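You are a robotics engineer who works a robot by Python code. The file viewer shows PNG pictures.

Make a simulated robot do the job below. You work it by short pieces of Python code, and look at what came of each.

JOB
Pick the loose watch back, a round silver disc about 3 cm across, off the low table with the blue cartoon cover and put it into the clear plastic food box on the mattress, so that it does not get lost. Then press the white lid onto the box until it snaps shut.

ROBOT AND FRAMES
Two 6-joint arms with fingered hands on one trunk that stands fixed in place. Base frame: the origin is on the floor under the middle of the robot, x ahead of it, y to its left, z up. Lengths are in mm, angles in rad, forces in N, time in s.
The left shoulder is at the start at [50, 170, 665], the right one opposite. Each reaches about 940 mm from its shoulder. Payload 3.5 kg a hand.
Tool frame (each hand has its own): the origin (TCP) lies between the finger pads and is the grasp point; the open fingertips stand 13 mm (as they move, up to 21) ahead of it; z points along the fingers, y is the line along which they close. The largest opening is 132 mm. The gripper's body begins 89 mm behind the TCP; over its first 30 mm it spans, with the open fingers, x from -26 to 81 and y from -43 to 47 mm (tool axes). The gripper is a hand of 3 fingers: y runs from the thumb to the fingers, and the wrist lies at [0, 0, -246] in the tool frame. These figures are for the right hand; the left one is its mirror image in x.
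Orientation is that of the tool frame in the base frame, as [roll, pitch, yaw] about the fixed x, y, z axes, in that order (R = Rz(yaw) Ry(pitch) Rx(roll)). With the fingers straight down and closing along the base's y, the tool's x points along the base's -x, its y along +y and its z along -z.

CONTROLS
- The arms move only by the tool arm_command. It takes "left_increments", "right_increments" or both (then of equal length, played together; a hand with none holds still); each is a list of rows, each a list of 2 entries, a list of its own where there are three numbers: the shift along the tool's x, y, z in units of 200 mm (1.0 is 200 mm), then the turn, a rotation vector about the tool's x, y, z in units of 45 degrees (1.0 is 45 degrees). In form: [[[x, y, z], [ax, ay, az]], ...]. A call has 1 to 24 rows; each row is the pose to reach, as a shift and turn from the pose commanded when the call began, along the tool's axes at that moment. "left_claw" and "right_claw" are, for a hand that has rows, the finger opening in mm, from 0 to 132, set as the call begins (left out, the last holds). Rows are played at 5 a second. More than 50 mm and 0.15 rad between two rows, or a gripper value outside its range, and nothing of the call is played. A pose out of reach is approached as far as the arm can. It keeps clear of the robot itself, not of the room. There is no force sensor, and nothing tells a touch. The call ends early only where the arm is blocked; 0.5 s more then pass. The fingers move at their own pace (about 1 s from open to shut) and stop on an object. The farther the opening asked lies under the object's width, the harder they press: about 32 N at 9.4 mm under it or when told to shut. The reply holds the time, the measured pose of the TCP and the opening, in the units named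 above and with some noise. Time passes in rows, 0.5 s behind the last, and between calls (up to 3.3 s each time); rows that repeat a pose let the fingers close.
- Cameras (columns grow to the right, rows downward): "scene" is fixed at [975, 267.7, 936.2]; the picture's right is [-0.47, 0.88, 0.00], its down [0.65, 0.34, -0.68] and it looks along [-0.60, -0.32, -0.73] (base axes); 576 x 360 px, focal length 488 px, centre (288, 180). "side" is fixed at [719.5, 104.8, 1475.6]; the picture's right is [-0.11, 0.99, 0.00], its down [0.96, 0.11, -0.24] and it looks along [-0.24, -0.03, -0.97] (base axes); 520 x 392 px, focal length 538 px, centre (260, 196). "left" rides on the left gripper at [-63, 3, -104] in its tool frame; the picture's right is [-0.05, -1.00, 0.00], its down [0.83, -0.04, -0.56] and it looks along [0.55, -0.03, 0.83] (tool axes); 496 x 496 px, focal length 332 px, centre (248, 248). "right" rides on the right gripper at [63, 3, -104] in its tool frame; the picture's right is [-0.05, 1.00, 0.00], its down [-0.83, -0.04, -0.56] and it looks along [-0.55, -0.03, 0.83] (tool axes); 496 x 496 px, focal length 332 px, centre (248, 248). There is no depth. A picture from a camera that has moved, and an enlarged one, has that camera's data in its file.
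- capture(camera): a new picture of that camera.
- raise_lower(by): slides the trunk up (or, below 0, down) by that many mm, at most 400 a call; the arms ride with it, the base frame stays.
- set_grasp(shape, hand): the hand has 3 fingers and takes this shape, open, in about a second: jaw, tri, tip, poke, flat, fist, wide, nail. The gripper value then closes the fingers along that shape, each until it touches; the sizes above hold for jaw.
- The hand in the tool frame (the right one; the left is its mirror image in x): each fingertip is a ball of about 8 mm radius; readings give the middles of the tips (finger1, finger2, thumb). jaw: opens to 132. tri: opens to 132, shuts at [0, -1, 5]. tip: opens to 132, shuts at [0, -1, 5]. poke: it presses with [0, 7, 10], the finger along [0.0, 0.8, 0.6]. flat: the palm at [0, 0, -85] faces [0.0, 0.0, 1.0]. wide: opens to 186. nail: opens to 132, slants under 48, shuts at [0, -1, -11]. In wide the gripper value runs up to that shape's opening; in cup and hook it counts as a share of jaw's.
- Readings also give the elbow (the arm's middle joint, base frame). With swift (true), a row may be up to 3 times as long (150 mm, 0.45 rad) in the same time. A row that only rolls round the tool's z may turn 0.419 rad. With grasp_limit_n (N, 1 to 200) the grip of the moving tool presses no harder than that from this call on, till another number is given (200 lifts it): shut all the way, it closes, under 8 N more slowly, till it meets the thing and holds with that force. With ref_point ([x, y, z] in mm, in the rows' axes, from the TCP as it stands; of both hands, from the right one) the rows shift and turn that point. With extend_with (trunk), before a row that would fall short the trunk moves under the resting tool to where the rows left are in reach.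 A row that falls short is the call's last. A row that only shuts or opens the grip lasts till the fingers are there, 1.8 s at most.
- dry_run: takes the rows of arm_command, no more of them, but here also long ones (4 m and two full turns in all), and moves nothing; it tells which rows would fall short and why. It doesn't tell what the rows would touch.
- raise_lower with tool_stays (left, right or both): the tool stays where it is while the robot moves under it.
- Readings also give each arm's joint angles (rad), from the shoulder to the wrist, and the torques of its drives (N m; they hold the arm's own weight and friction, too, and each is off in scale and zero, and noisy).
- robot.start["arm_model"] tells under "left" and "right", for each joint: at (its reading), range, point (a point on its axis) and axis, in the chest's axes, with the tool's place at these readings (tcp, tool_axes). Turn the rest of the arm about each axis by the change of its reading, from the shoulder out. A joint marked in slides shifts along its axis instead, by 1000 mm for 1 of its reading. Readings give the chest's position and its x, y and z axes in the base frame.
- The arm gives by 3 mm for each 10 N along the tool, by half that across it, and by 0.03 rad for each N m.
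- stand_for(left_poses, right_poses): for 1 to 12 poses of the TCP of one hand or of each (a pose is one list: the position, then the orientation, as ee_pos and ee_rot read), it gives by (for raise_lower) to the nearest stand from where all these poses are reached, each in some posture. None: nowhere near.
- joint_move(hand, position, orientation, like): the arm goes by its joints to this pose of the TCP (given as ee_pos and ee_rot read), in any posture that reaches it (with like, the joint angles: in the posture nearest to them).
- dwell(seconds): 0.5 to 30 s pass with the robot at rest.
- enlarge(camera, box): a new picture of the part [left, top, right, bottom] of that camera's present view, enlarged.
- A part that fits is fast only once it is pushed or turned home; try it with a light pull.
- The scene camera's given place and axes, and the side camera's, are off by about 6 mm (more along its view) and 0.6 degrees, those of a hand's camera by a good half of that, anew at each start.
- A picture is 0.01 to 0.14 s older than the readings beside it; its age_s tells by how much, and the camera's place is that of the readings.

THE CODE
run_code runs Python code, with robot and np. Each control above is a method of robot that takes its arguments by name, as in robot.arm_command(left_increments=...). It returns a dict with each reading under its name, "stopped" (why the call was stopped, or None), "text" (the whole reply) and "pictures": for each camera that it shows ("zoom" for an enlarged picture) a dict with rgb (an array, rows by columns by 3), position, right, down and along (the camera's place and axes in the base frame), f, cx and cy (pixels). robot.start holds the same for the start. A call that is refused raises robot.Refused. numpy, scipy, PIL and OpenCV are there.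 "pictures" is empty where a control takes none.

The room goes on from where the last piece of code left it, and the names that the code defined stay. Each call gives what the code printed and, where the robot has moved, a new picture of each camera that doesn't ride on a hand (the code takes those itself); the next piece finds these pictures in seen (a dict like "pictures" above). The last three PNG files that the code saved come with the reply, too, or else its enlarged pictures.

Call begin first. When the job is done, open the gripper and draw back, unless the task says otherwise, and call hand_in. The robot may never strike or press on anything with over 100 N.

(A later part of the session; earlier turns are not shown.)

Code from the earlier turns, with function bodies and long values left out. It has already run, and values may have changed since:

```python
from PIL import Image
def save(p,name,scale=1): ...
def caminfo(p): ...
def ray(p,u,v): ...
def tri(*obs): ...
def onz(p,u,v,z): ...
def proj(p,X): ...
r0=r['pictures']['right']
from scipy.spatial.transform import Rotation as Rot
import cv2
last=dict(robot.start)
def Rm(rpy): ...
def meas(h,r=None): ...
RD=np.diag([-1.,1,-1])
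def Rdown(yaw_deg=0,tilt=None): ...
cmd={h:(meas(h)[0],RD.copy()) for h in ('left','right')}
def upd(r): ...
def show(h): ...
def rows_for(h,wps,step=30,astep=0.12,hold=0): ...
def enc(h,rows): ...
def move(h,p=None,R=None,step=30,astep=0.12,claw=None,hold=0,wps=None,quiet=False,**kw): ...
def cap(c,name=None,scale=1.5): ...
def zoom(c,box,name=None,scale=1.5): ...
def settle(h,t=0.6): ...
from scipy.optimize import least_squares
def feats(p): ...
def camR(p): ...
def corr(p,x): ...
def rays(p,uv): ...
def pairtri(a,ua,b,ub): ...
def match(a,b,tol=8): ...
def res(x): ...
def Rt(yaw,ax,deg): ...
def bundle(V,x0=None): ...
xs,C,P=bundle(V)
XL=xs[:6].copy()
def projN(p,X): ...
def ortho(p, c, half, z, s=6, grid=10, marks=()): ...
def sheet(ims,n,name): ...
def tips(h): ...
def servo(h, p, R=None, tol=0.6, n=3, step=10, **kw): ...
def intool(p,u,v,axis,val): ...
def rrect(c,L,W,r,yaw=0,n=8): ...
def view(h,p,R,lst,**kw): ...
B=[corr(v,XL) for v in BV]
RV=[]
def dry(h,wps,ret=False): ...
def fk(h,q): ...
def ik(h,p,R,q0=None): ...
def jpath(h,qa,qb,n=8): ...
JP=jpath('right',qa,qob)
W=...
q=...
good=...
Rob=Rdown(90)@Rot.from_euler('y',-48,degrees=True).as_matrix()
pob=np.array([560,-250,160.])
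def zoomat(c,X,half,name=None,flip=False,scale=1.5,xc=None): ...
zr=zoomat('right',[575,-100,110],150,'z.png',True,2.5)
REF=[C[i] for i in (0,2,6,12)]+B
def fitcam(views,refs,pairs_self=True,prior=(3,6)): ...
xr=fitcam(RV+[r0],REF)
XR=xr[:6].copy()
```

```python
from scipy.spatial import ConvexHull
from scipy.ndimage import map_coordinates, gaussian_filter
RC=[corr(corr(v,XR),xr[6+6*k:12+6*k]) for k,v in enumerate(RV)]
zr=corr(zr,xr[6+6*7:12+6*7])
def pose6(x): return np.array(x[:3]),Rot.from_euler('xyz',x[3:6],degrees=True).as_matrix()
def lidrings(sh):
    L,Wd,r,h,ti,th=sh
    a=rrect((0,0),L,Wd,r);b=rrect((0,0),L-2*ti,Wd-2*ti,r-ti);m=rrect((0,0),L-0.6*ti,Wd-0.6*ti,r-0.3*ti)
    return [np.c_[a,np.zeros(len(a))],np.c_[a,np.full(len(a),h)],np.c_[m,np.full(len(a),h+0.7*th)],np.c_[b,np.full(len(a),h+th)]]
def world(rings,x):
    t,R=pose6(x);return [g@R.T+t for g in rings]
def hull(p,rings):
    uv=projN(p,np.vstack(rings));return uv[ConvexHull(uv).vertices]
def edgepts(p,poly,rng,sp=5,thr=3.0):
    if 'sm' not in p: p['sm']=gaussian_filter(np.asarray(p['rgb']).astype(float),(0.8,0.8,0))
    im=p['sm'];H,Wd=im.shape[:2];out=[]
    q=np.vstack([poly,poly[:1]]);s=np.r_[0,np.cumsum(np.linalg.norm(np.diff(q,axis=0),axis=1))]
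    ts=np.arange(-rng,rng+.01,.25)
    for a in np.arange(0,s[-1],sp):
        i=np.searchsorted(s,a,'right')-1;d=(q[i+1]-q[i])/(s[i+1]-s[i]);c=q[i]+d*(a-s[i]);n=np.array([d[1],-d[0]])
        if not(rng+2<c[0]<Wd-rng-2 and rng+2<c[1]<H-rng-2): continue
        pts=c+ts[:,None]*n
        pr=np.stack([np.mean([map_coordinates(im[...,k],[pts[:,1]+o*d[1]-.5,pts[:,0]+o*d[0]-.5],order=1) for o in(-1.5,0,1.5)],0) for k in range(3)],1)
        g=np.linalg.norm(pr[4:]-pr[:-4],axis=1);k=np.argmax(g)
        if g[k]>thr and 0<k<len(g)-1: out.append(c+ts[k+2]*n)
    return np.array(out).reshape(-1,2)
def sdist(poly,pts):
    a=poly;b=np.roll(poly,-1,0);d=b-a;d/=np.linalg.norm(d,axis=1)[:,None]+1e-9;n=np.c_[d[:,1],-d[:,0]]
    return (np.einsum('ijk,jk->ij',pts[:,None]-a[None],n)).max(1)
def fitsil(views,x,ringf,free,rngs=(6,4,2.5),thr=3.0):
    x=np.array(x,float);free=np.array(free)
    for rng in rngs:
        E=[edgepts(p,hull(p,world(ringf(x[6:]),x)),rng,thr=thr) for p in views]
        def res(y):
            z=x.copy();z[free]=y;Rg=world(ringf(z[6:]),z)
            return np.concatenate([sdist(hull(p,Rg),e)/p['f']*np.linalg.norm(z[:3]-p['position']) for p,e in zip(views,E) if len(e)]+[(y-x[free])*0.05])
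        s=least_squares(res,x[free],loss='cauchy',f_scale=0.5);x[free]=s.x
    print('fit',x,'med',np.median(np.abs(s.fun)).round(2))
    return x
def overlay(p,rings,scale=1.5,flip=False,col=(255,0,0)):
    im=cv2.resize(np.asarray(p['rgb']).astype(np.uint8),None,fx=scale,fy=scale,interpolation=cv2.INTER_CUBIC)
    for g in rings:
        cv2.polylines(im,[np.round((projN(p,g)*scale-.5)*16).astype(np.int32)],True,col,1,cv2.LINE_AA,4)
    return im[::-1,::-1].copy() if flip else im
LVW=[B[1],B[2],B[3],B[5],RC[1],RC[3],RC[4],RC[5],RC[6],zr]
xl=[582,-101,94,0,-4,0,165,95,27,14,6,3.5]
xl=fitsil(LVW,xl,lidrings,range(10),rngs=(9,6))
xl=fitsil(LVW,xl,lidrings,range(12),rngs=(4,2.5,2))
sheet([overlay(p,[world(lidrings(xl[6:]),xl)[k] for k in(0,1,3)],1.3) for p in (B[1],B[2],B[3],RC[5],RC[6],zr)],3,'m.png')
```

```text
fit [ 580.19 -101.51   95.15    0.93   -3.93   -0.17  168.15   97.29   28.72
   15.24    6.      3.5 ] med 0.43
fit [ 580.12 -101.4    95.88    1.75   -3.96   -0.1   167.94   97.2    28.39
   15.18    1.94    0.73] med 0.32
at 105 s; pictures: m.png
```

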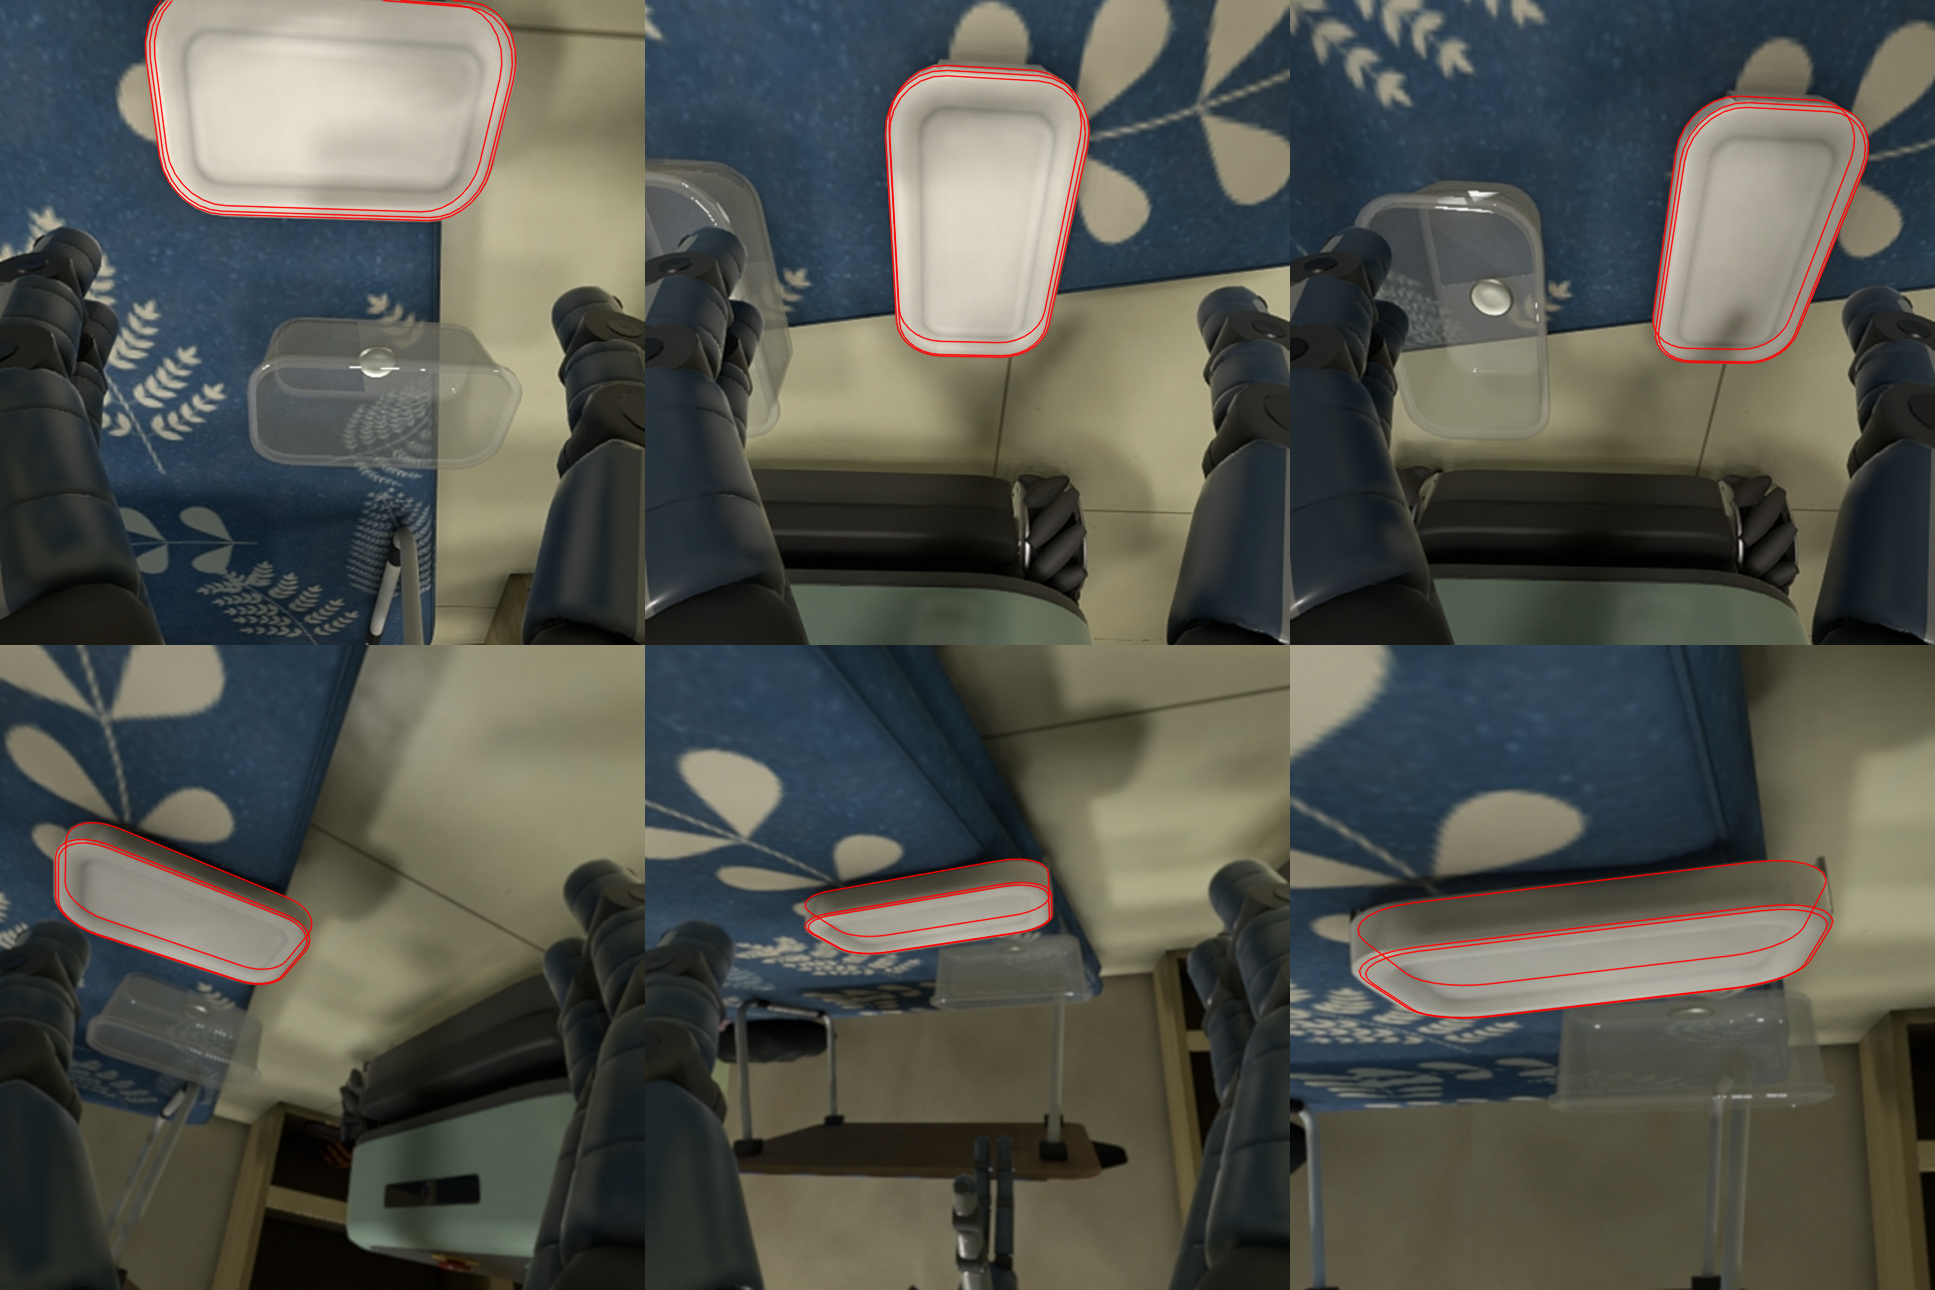

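```python
def boxrings(sh):
    L,Wd,r,h,Lb,Wb,rb,H=sh
    a=rrect((0,0),L,Wd,r);b=rrect((0,0),Lb,Wb,rb)
    return [np.c_[a,np.zeros(len(a))],np.c_[a,np.full(len(a),-h)],np.c_[b,np.full(len(a),-H)]]
zb=zoomat('right',[540,58,125],75,'z.png',True,2.0,xc=XR)
BW=[B[0],B[1],B[4],C[2],C[6],C[10],zb,RC[6]]
xb=[540,58.5,148,0,0,0,163,90,26,3,146,73,18,57]
xb=fitsil(BW,xb,boxrings,[0,1,2,5,6,7,8,10,11],rngs=(4,3,2),thr=2)
xb2=fitsil(BW,xb,boxrings,[0,1,2,3,4,5,6,7,8,9,10,11],rngs=(2,),thr=2)
sheet([overlay(p,world(boxrings(xb[6:]),xb),1.3) for p in (B[0],B[1],B[4],B[3],RC[6],zb)],3,'m.png')
move('left',claw=97,hold=4); print(last['left_fingertips'])
move('left',claw=112,hold=4); print(last['left_fingertips'])
```

```text
fit [540.21  59.32 150.55   0.     0.    -0.01 161.78  89.48  25.49   3.
 139.87  71.95  18.    57.  ] med 0.29
fit [540.3   59.16 150.64   0.53   0.16   0.04 161.78  89.42  25.57   1.8
 140.02  71.96  18.    57.  ] med 0.28
left pos [569.7  19.  301.4] cmd [570.  20. 300.] roterr(mrad) [-4.59 -0.02  7.59] grip 96.6 tq [0.48, 13.34, 0.6, -3.7, -0.05, 0.02, -0.07] stopped None
[[-11.8, 56.3, 5.7], [12.3, 55.7, 5.7], [0.2, -57.8, 3.8]]
left pos [569.7  19.  301.4] cmd [570.  20. 300.] roterr(mrad) [-4.59 -0.02  7.59] grip 112.0 tq [0.43, 13.44, 0.68, -3.68, -0.06, 0.08, -0.06] stopped None
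[[-12.0, 63.2, 6.0], [12.2, 63.6, 6.6], [0.1, -64.7, 4.2]]
at 109 s; pictures: scene, side, z.png, m.png
```

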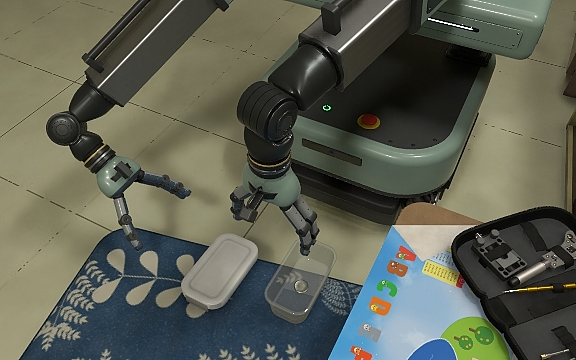

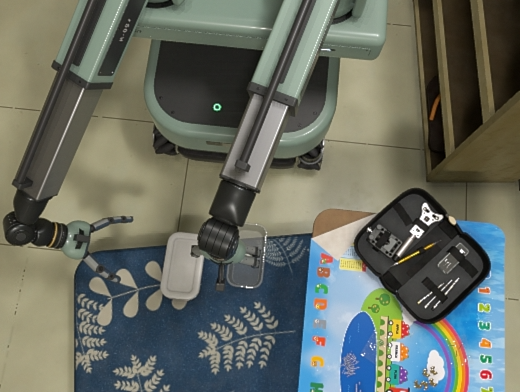

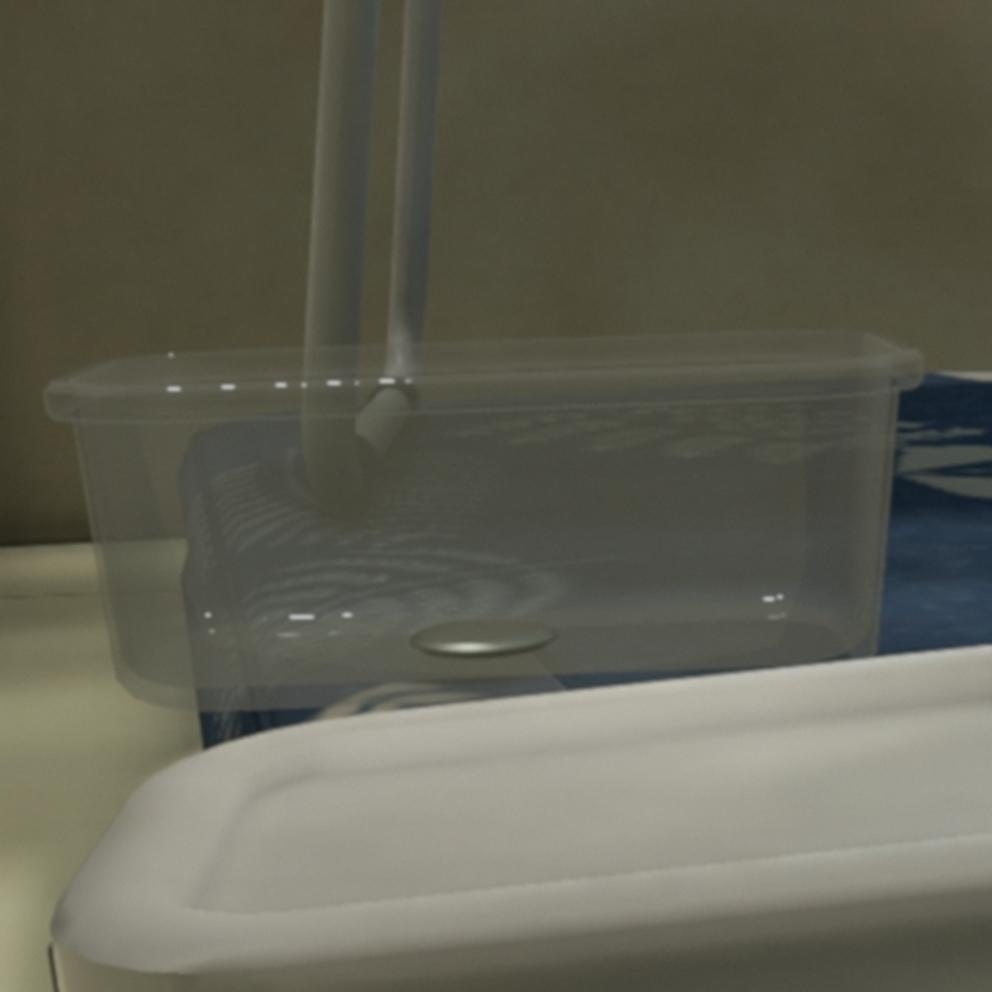

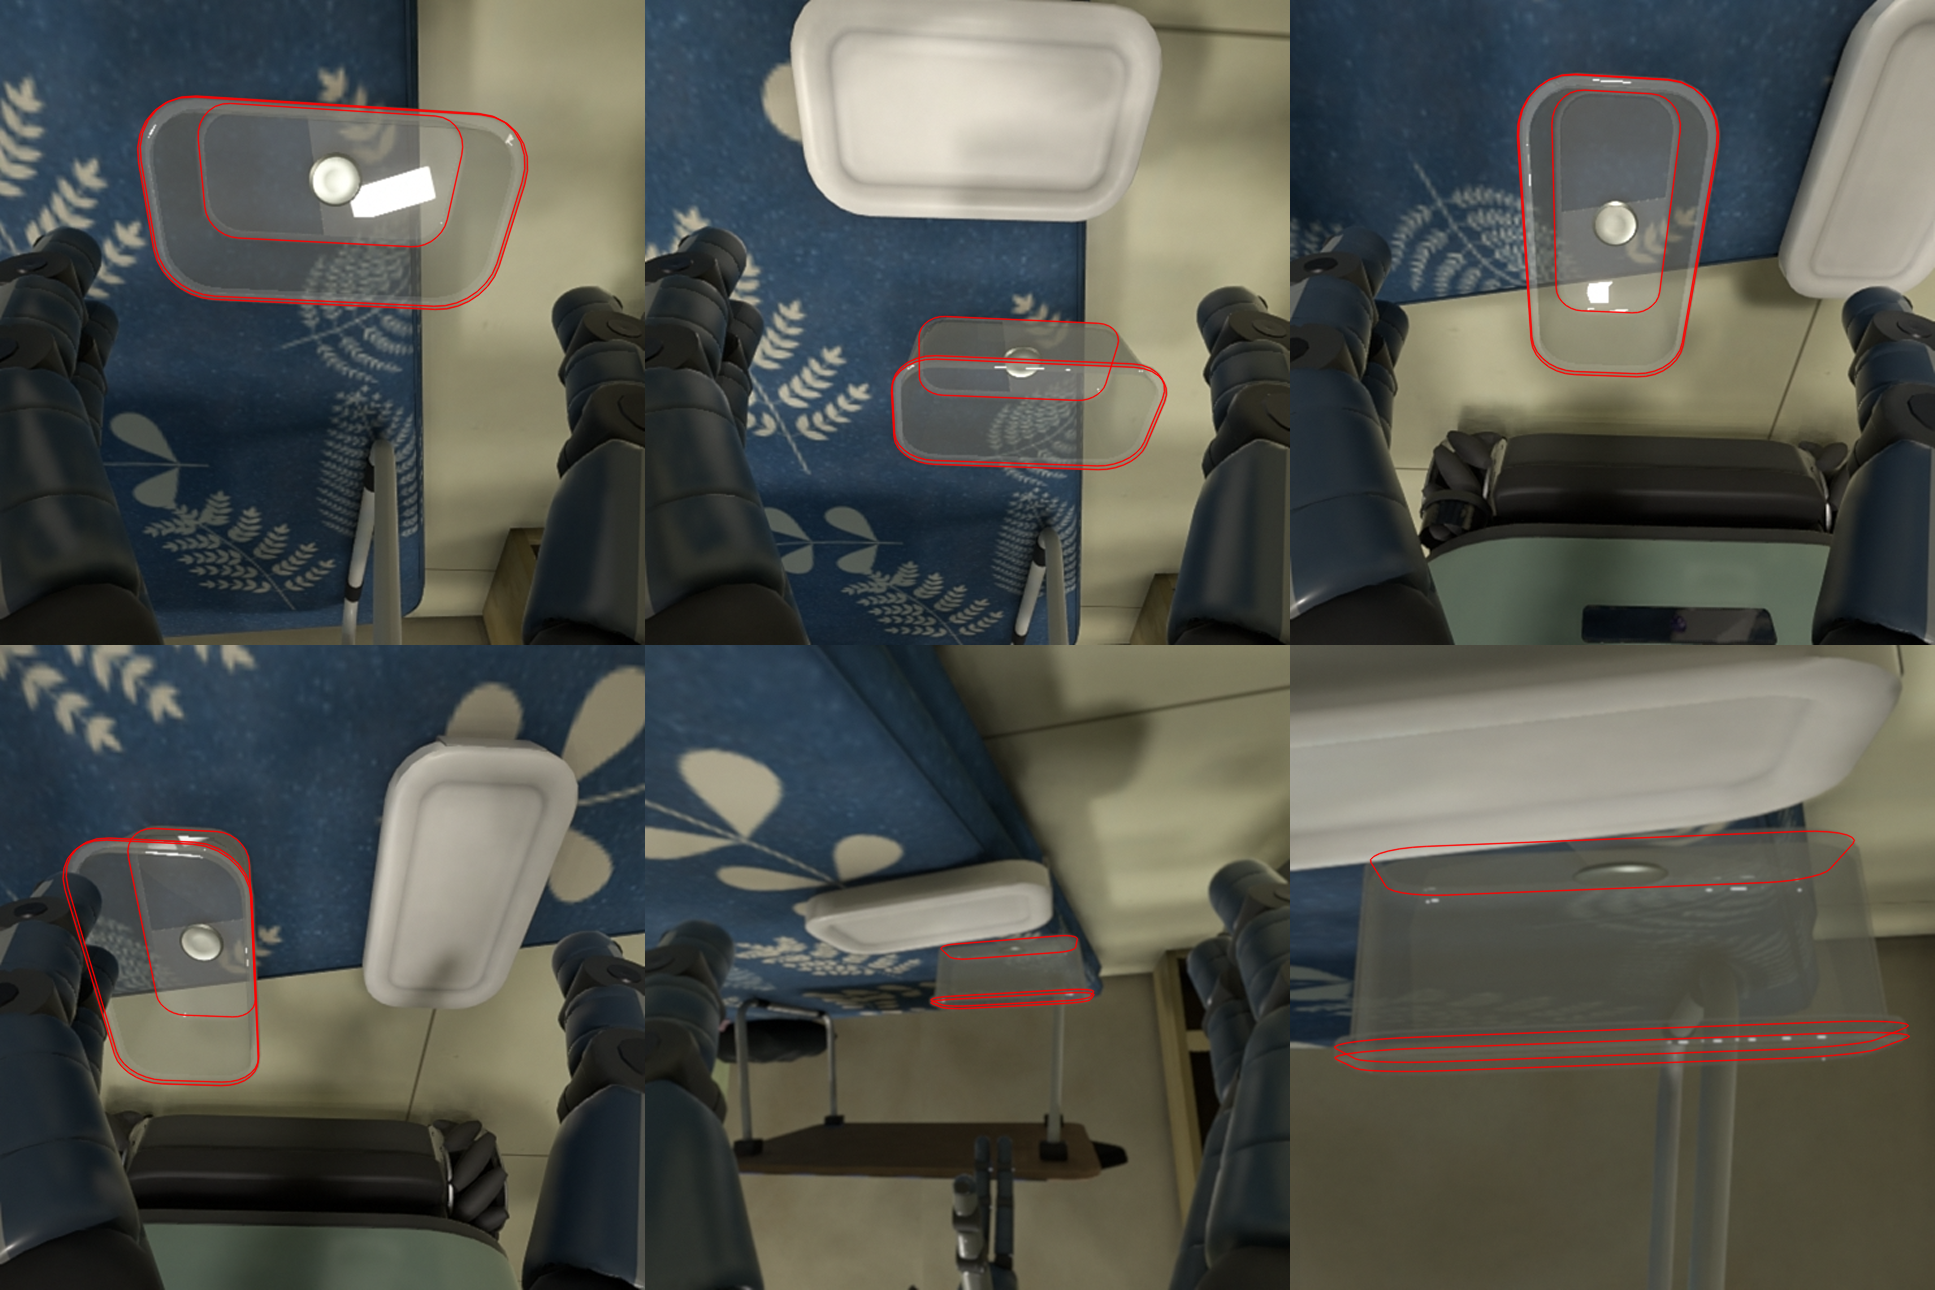

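```python
cmd['left']=(cmd['left'][0],meas('left')[1])
Rg=Rot.from_euler('xyz',[0.5,-4,-0.1],degrees=True).as_matrix()@RD
tl,Rl=pose6(xl)
pg=tl+Rl@np.array([0,0.5,7+5.0])
print(pg)
up=Rl[:,2]
move('left',wps=[([575,-100,260],Rg),(pg+up*45,Rg)],step=25,hold=2)
l12=corr(cap('left'),XL)
xl2=fitsil([l12],xl,lidrings,[0,1,5],rngs=(5,3,2))
Image.fromarray(overlay(l12,world(lidrings(xl[6:]),xl))).save('o.png')
```

```text
[ 579.29 -101.27  107.86]
left pos [ 574.9 -100.1  154.4] cmd [ 576.18 -102.64  152.73] roterr(mrad) [-1.13  0.81  2.26] grip 112.0 tq [0.36, 14.07, 0.61, -6.61, -0.12, 0.12, -0.09] stopped None
fit [ 579.63 -101.59   95.88    1.75   -3.96   -0.65  167.94   97.2    28.39
   15.18    1.94    0.73] med 0.28
at 111 s; pictures: scene, side, o.png
```

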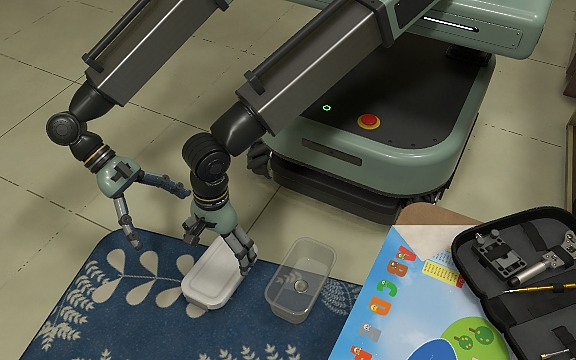

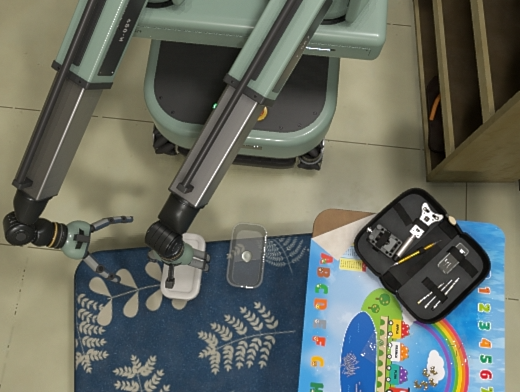

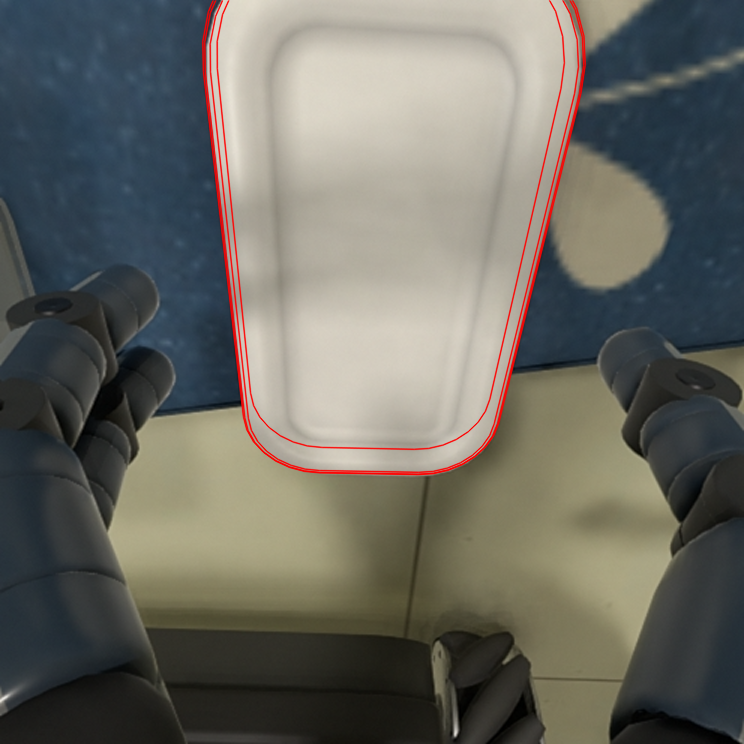

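```python
pg=np.array([579.3,-101.0,107.8])
off=cmd['left'][0]-meas('left')[0]
move('left',pg+up*14+off*0.7,step=10,hold=2)
off=cmd['left'][0]-meas('left')[0]
move('left',pg+off,step=5,hold=2)
print(tips('left'))
l13=corr(cap('left','l13.png'),XL)
z=zoomat('right',[575,-100,120],150,'z.png',True,2.0,xc=XR)
```

```text
left pos [ 578.3 -102.2  121.8] cmd [ 579.23 -103.2   120.59] roterr(mrad) [-1.13  0.81  1.07] grip 112.0 tq [0.41, 14.12, 0.61, -7.37, -0.08, 0.13, -0.09] stopped None
left pos [ 579.2 -100.7  107.5] cmd [ 580.23 -102.    106.59] roterr(mrad) [-1.13  0.81  1.07] grip 112.0 tq [0.65, 14.27, 0.74, -7.74, -0.09, 0.12, -0.12] stopped None
[[ 591.59  -37.46  102.82]
 [ 567.49  -37.04  100.56]
 [ 579.39 -165.37  102.81]]
at 114 s; pictures: scene, side, l13.png, z.png
```

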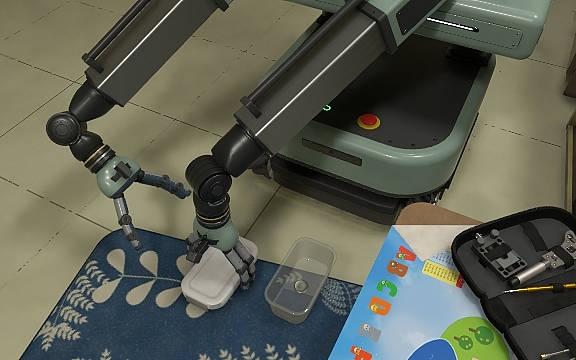

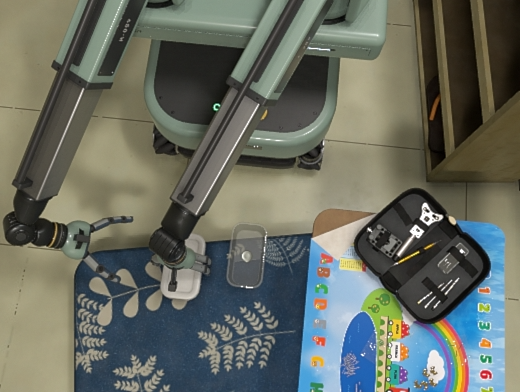

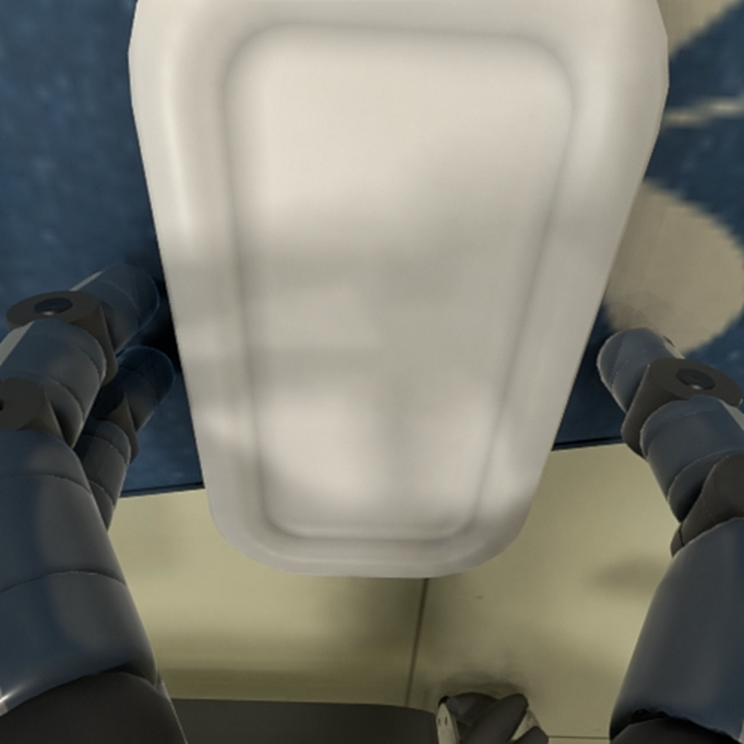

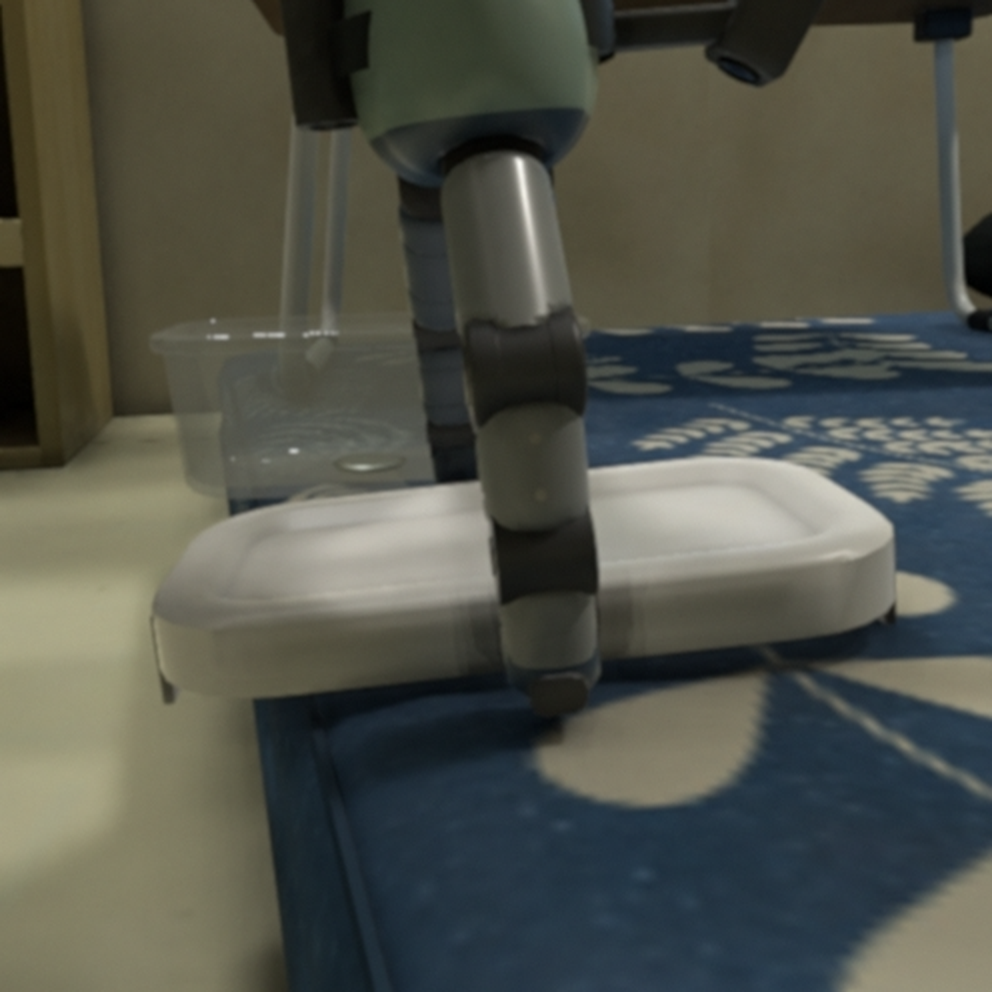

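```python
move('left',cmd['left'][0]+np.array([0,0,0.8]),claw=103,hold=2,grasp_limit_n=10)
move('left',claw=80,hold=6,grasp_limit_n=10)
print(last['left_fingertips'])
l14=corr(cap('left','l14.png'),XL)
z=zoomat('right',[575,-100,120],150,'z.png',True,2.0,xc=XR)
```

```text
left pos [ 579.2 -100.5  107.5] cmd [ 580.23 -102.    107.39] roterr(mrad) [-1.13  0.81  1.07] grip 104.0 tq [0.39, 14.67, 0.68, -7.67, -0.1, 0.07, -0.07] stopped None
left pos [ 579.2 -100.5  107.4] cmd [ 580.23 -102.    107.39] roterr(mrad) [-1.13  0.81  1.07] grip 93.3 tq [0.29, 14.95, 0.73, -8.01, -0.09, 0.06, -0.11] stopped None
[[-11.6, 55.1, 5.4], [12.2, 54.7, 5.5], [-0.1, -54.5, 3.3]]
at 117 s; pictures: scene, side, l14.png, z.png
```

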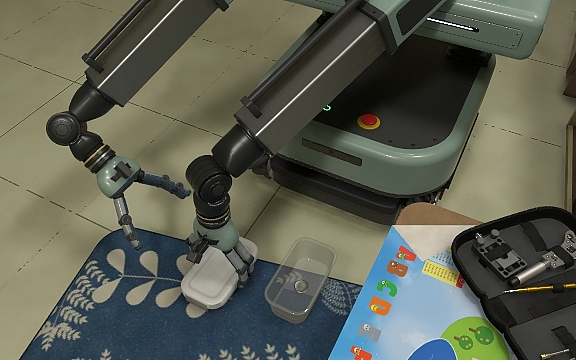

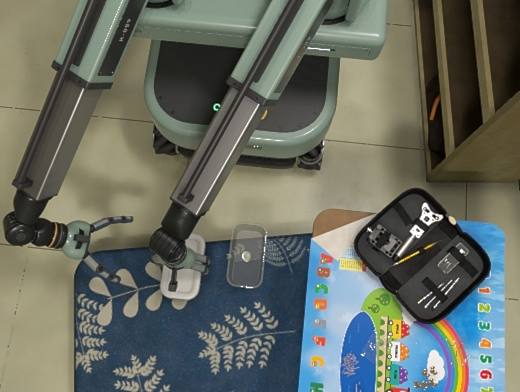

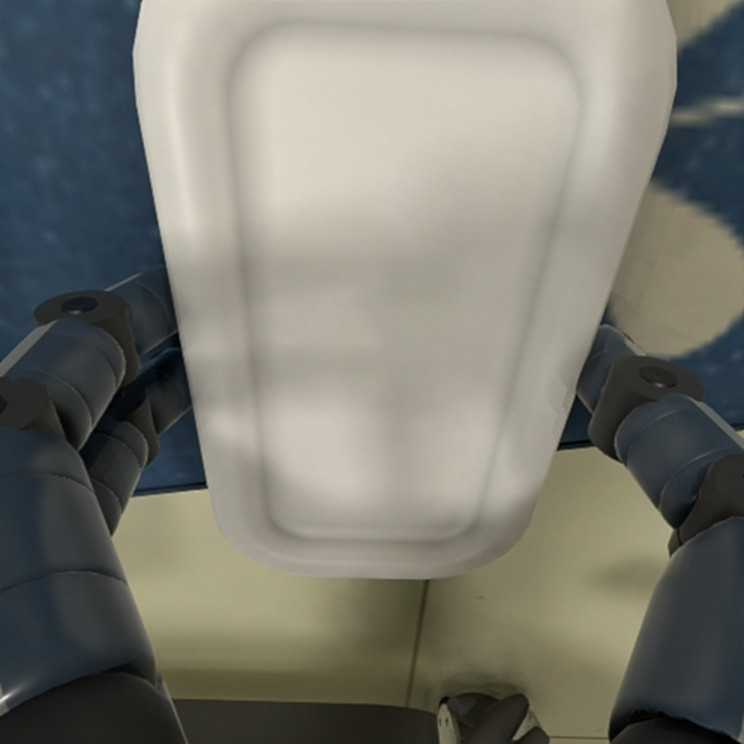

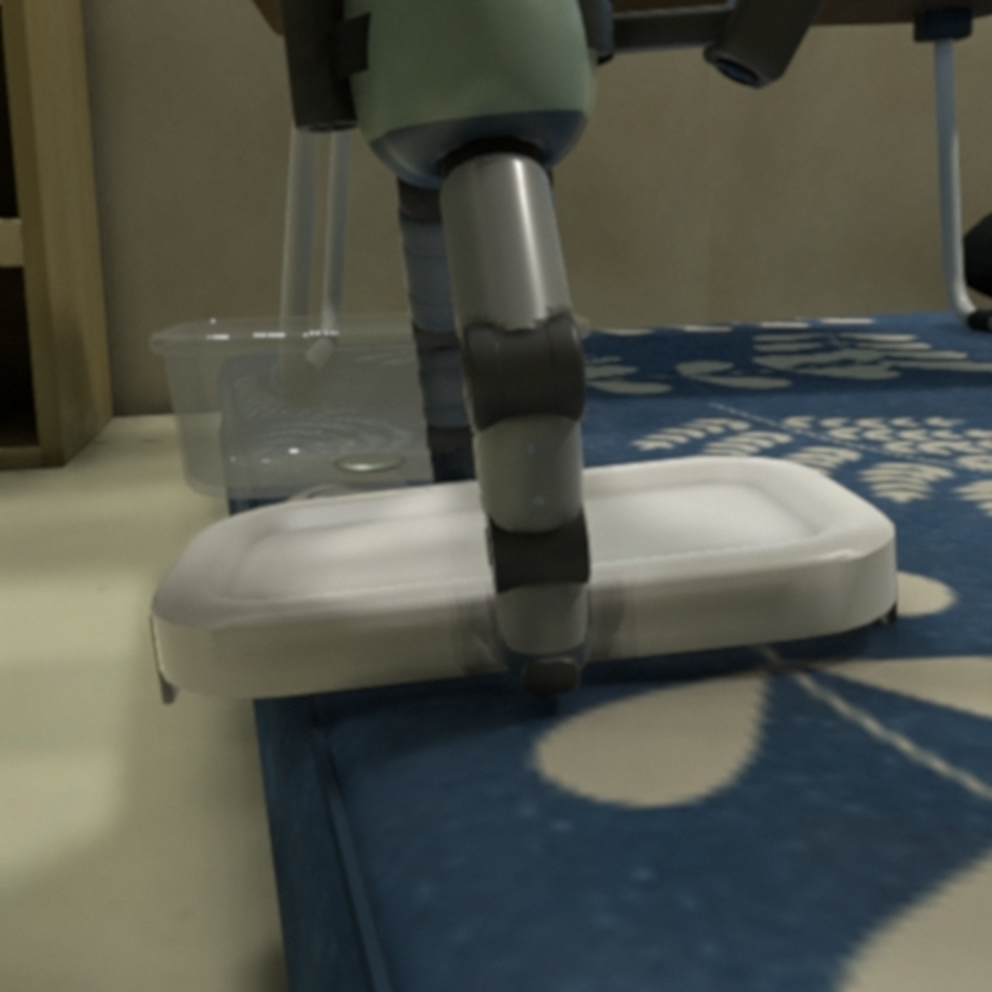

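```python
move('left',cmd['left'][0]+np.array([0,0,25]),step=6,hold=2)
print(last['left_fingertips'])
l15=corr(cap('left'),XL)
d=np.abs(l15['rgb'][30:350,170:330].astype(float)-l14['rgb'][30:350,170:330]).mean(); print('diff',d)
z=zoomat('right',[575,-100,130],150,'z.png',True,2.0,xc=XR)
save(l15,'l15.png',1.5)
```

```text
left pos [ 578.8 -100.4  132.4] cmd [ 580.23 -102.    132.39] roterr(mrad) [-1.13  0.81  1.07] grip 93.3 tq [0.41, 15.23, 0.67, -7.53, -0.1, 0.02, -0.08] stopped None
[[-11.6, 55.1, 5.4], [12.2, 54.7, 5.5], [-0.1, -54.5, 3.3]]
diff 7.54740234375
at 119 s; pictures: scene, side, z.png, l15.png
```

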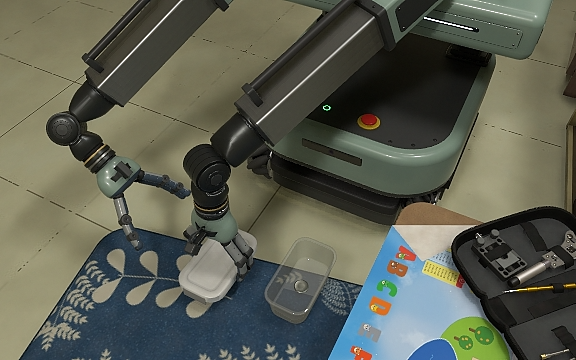

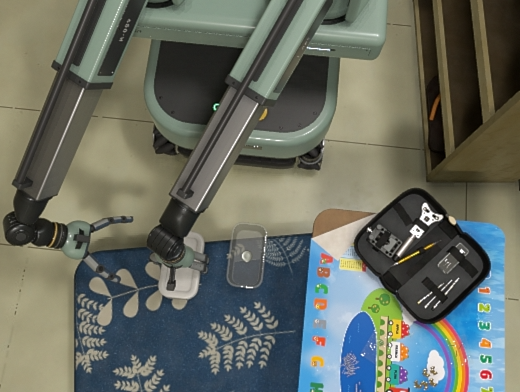

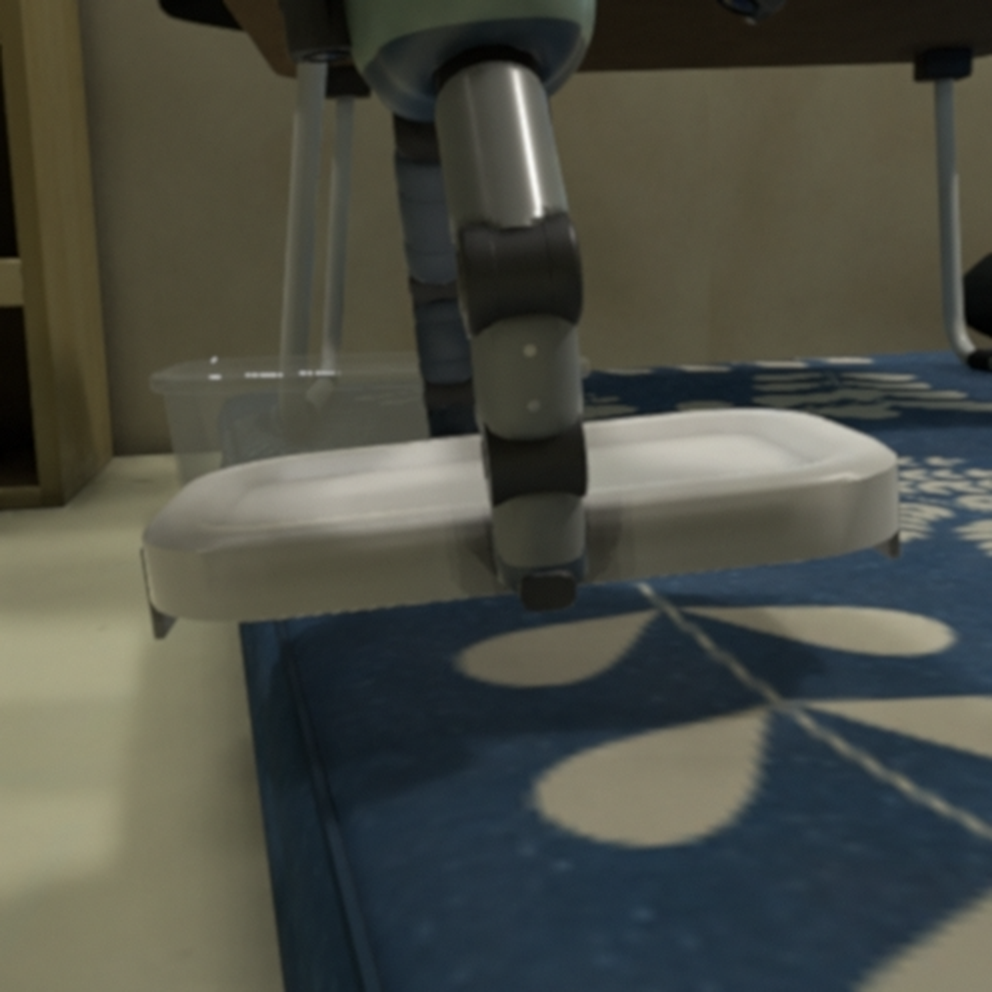

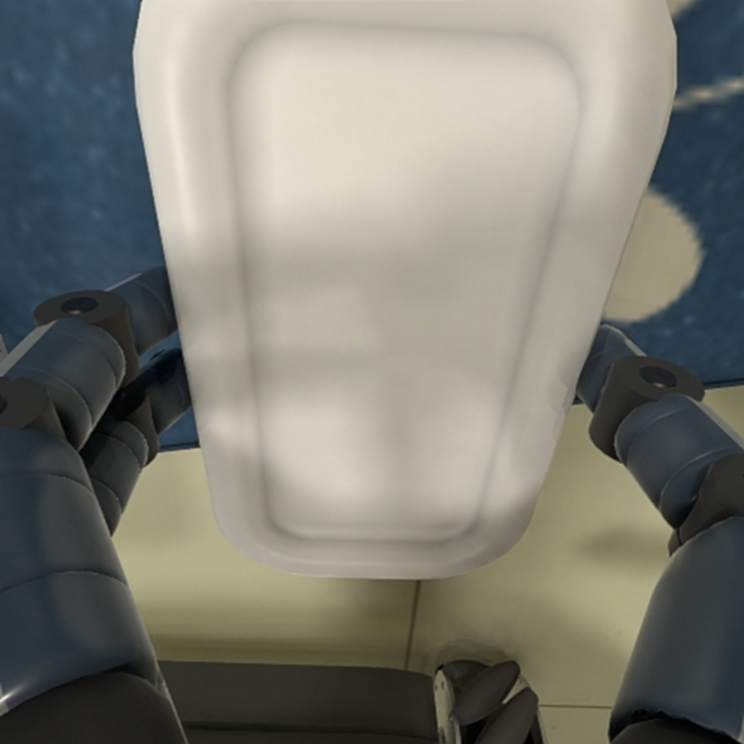

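```python
def totool(p,T):
    t,R=T;q={k:v for k,v in p.items()}
    q['position']=R.T@(np.array(p['position'])-t)
    for k in('right','down','along'): q[k]=R.T@np.array(p[k])
    return q
def flipframe(q):
    # tool frame turned so that it equals the base axes when the hand points down at yaw 0
    return totool(q,(np.zeros(3),RD.T))
HV=[];HZ=[]
def handview(half=140):
    T=meas('left'); z=zoomat('right',T[0],half,xc=XR); T=meas('left'); HZ.append(z); HV.append(flipframe(totool(z,T)))
move('left',[575,-90,200],RD,step=12,hold=2); handview()
move('left',[565,-70,270],RD,step=12,hold=2); handview()
move('left',[560,-50,270],Rdown(-50),step=12,astep=0.1,hold=2); handview()
move('left',[560,-50,215],Rdown(-90),step=12,astep=0.1,hold=2); handview()
sheet([cv2.resize(np.asarray(z['rgb'])[::-1,::-1].astype(np.uint8),None,fx=1.6,fy=1.6,interpolation=cv2.INTER_CUBIC) for z in HZ],2,'m.png')
print(last['left_fingertips'])
```

```text
left pos [573.7 -88.5 199.6] cmd [575. -90. 200.] roterr(mrad) [ 4.59 -4.01 -2.58] grip 93.3 tq [0.81, 15.36, 0.79, -5.86, 0.0, 0.01, -0.13] stopped None
left pos [564.6 -69.7 270.6] cmd [565. -70. 270.] roterr(mrad) [ 2.59 -2.   -2.59] grip 93.3 tq [0.15, 14.85, 0.55, -4.51, -0.04, -0.01, -0.08] stopped None
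left pos [560.1 -48.6 270.3] cmd [560. -50. 270.] roterr(mrad) [ 1.42 -4.8   0.08] grip 93.3 tq [0.5, 14.11, 0.53, -4.28, -0.08, 0.02, -0.13] stopped None
left pos [559.  -47.3 215. ] cmd [560. -50. 215.] roterr(mrad) [ 4.  -1.6 -5.8] grip 93.3 tq [0.11, 13.68, 0.73, -5.62, -0.06, 0.09, -0.13] stopped None
[[-11.6, 55.1, 5.4], [12.2, 54.7, 5.5], [-0.1, -54.5, 3.3]]
at 127 s; pictures: scene, side, m.png
```

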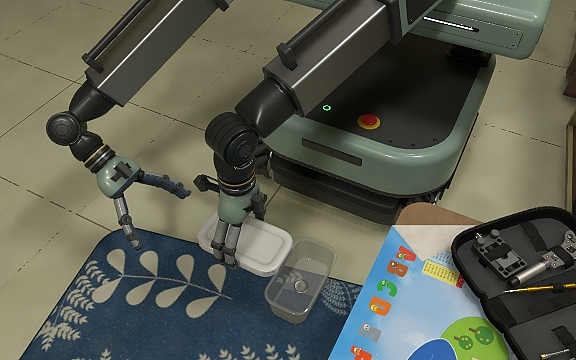

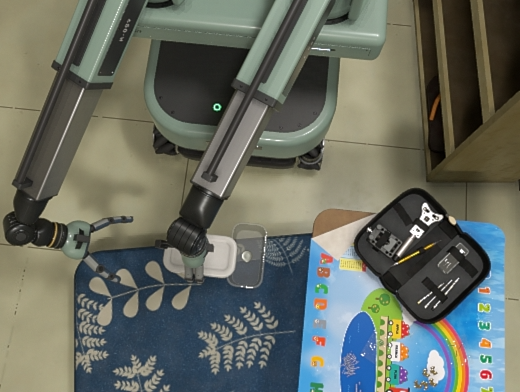

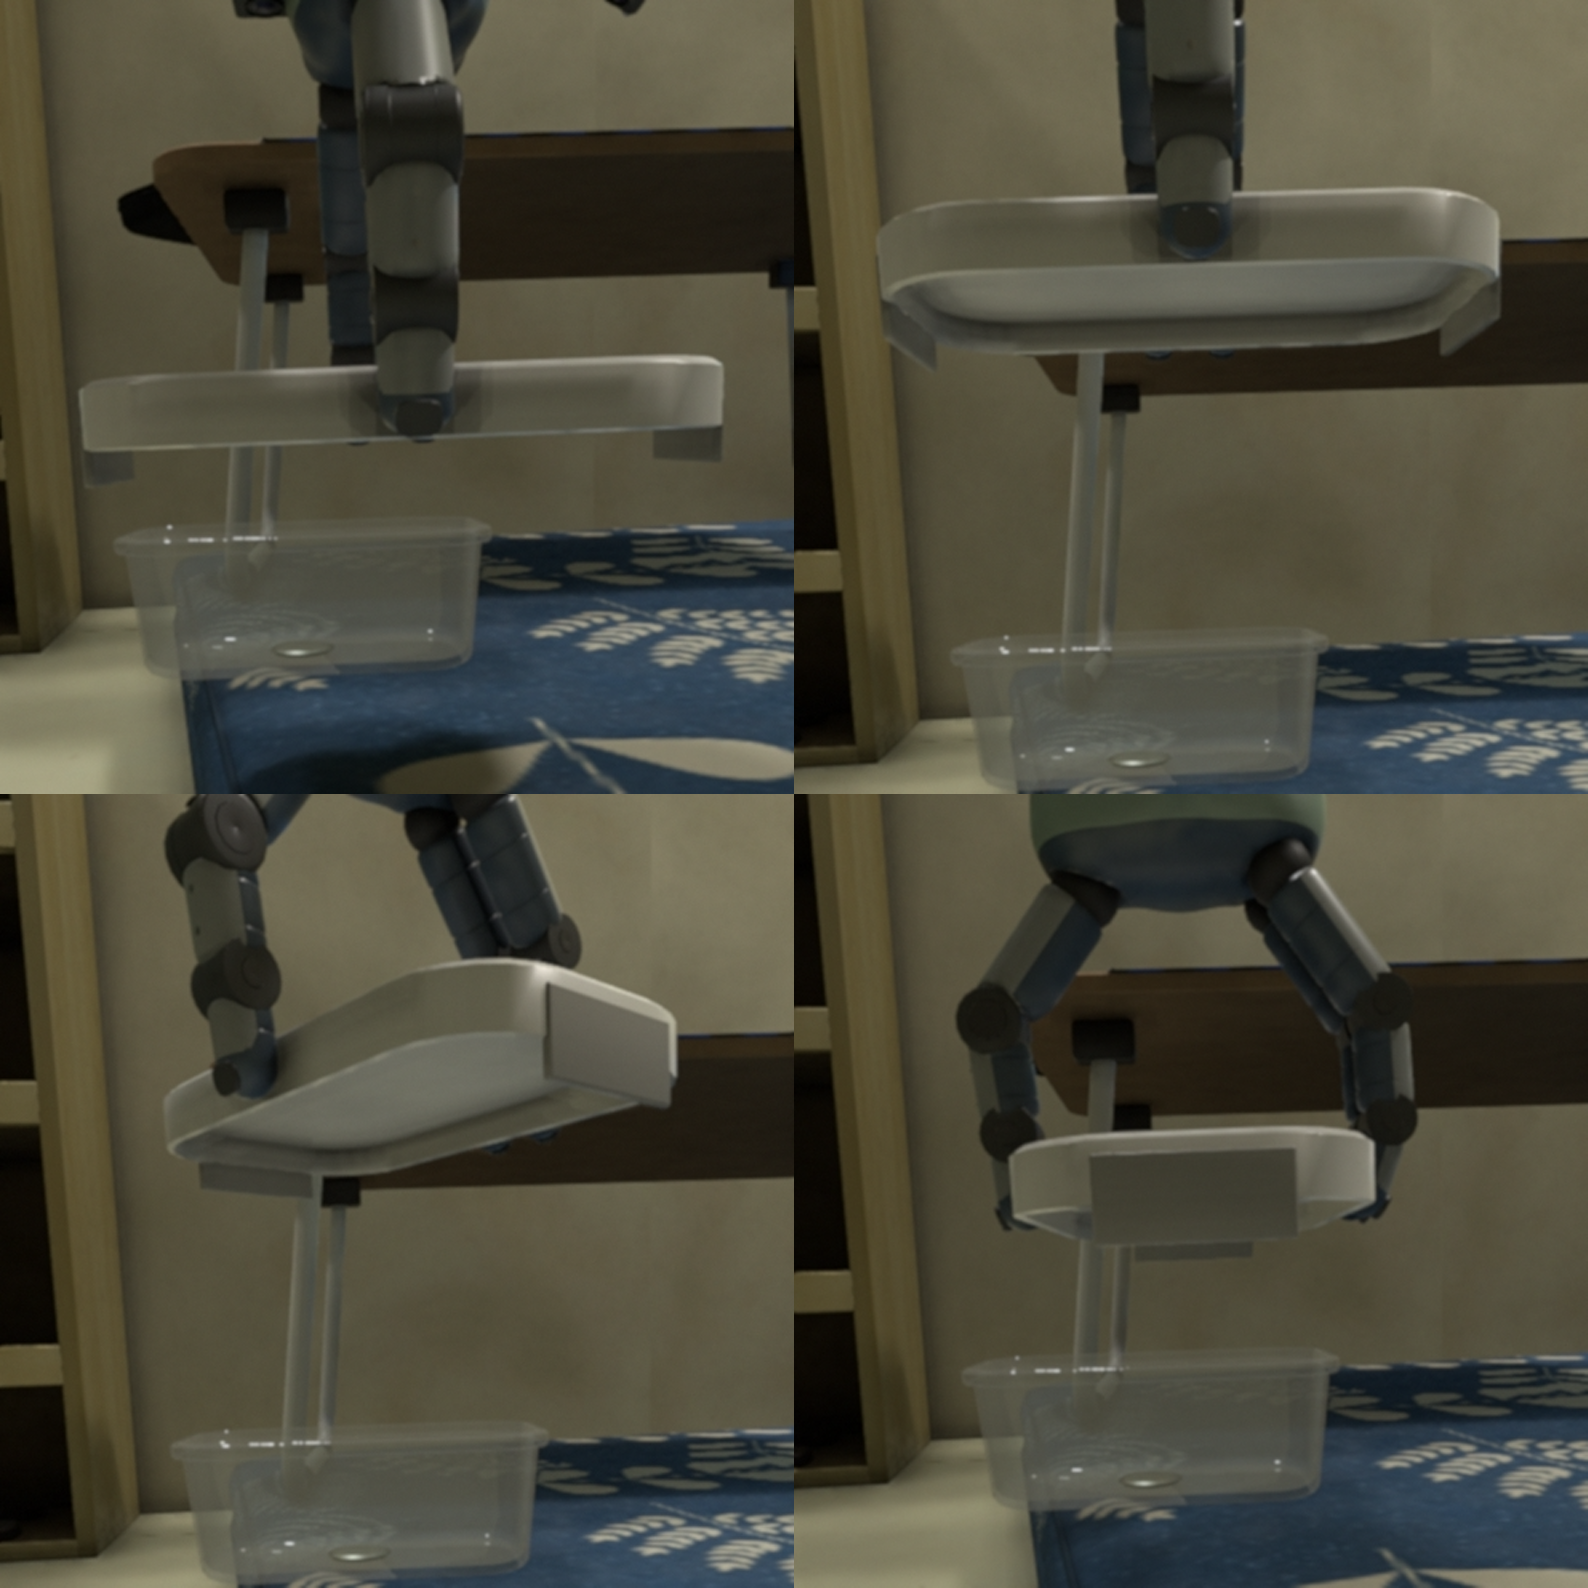

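```python
move('left',[560,-50,215],Rdown(0),step=12,astep=0.1,hold=2); handview()
l16=corr(cap('left'),XL)
LH=flipframe(totool(l16,l16['tcp']))
xh=np.array([0,0,-12,0,0,0,167.9,97.2,28.4,15.2,2.5,1.5])
xh=fitsil(HV+[LH],xh,lidrings,range(6),rngs=(8,5,3))
xh=fitsil(HV+[LH],xh,lidrings,range(12),rngs=(3,2))
sheet([overlay(p,[world(lidrings(xh[6:]),xh)[k] for k in(0,1,3)],1.3,flip=True) for p in HV+[LH]],3,'m.png')
xh_l=fitsil([LH],xh,lidrings,[0,1,5],rngs=(3,2))
```

```text
left pos [559.8 -48.9 216. ] cmd [560. -50. 215.] roterr(mrad) [ 4.6   0.99 -5.59] grip 93.3 tq [-0.01, 14.48, 0.76, -5.52, -0.13, -0.02, -0.08] stopped None
fit [  0.69  -0.39 -12.47  -0.22  -0.04   0.06 167.9   97.2   28.4   15.2
   2.5    1.5 ] med 0.35
fit [  0.71  -0.27 -12.48  -0.29  -0.05  -0.03 167.36  96.36  26.26  15.52
   1.31   1.12] med 0.24
fit [ -0.02  -0.33 -12.48  -0.29  -0.05   0.   167.36  96.36  26.26  15.52
   1.31   1.12] med 0.12
at 131 s; pictures: scene, side, m.png
```

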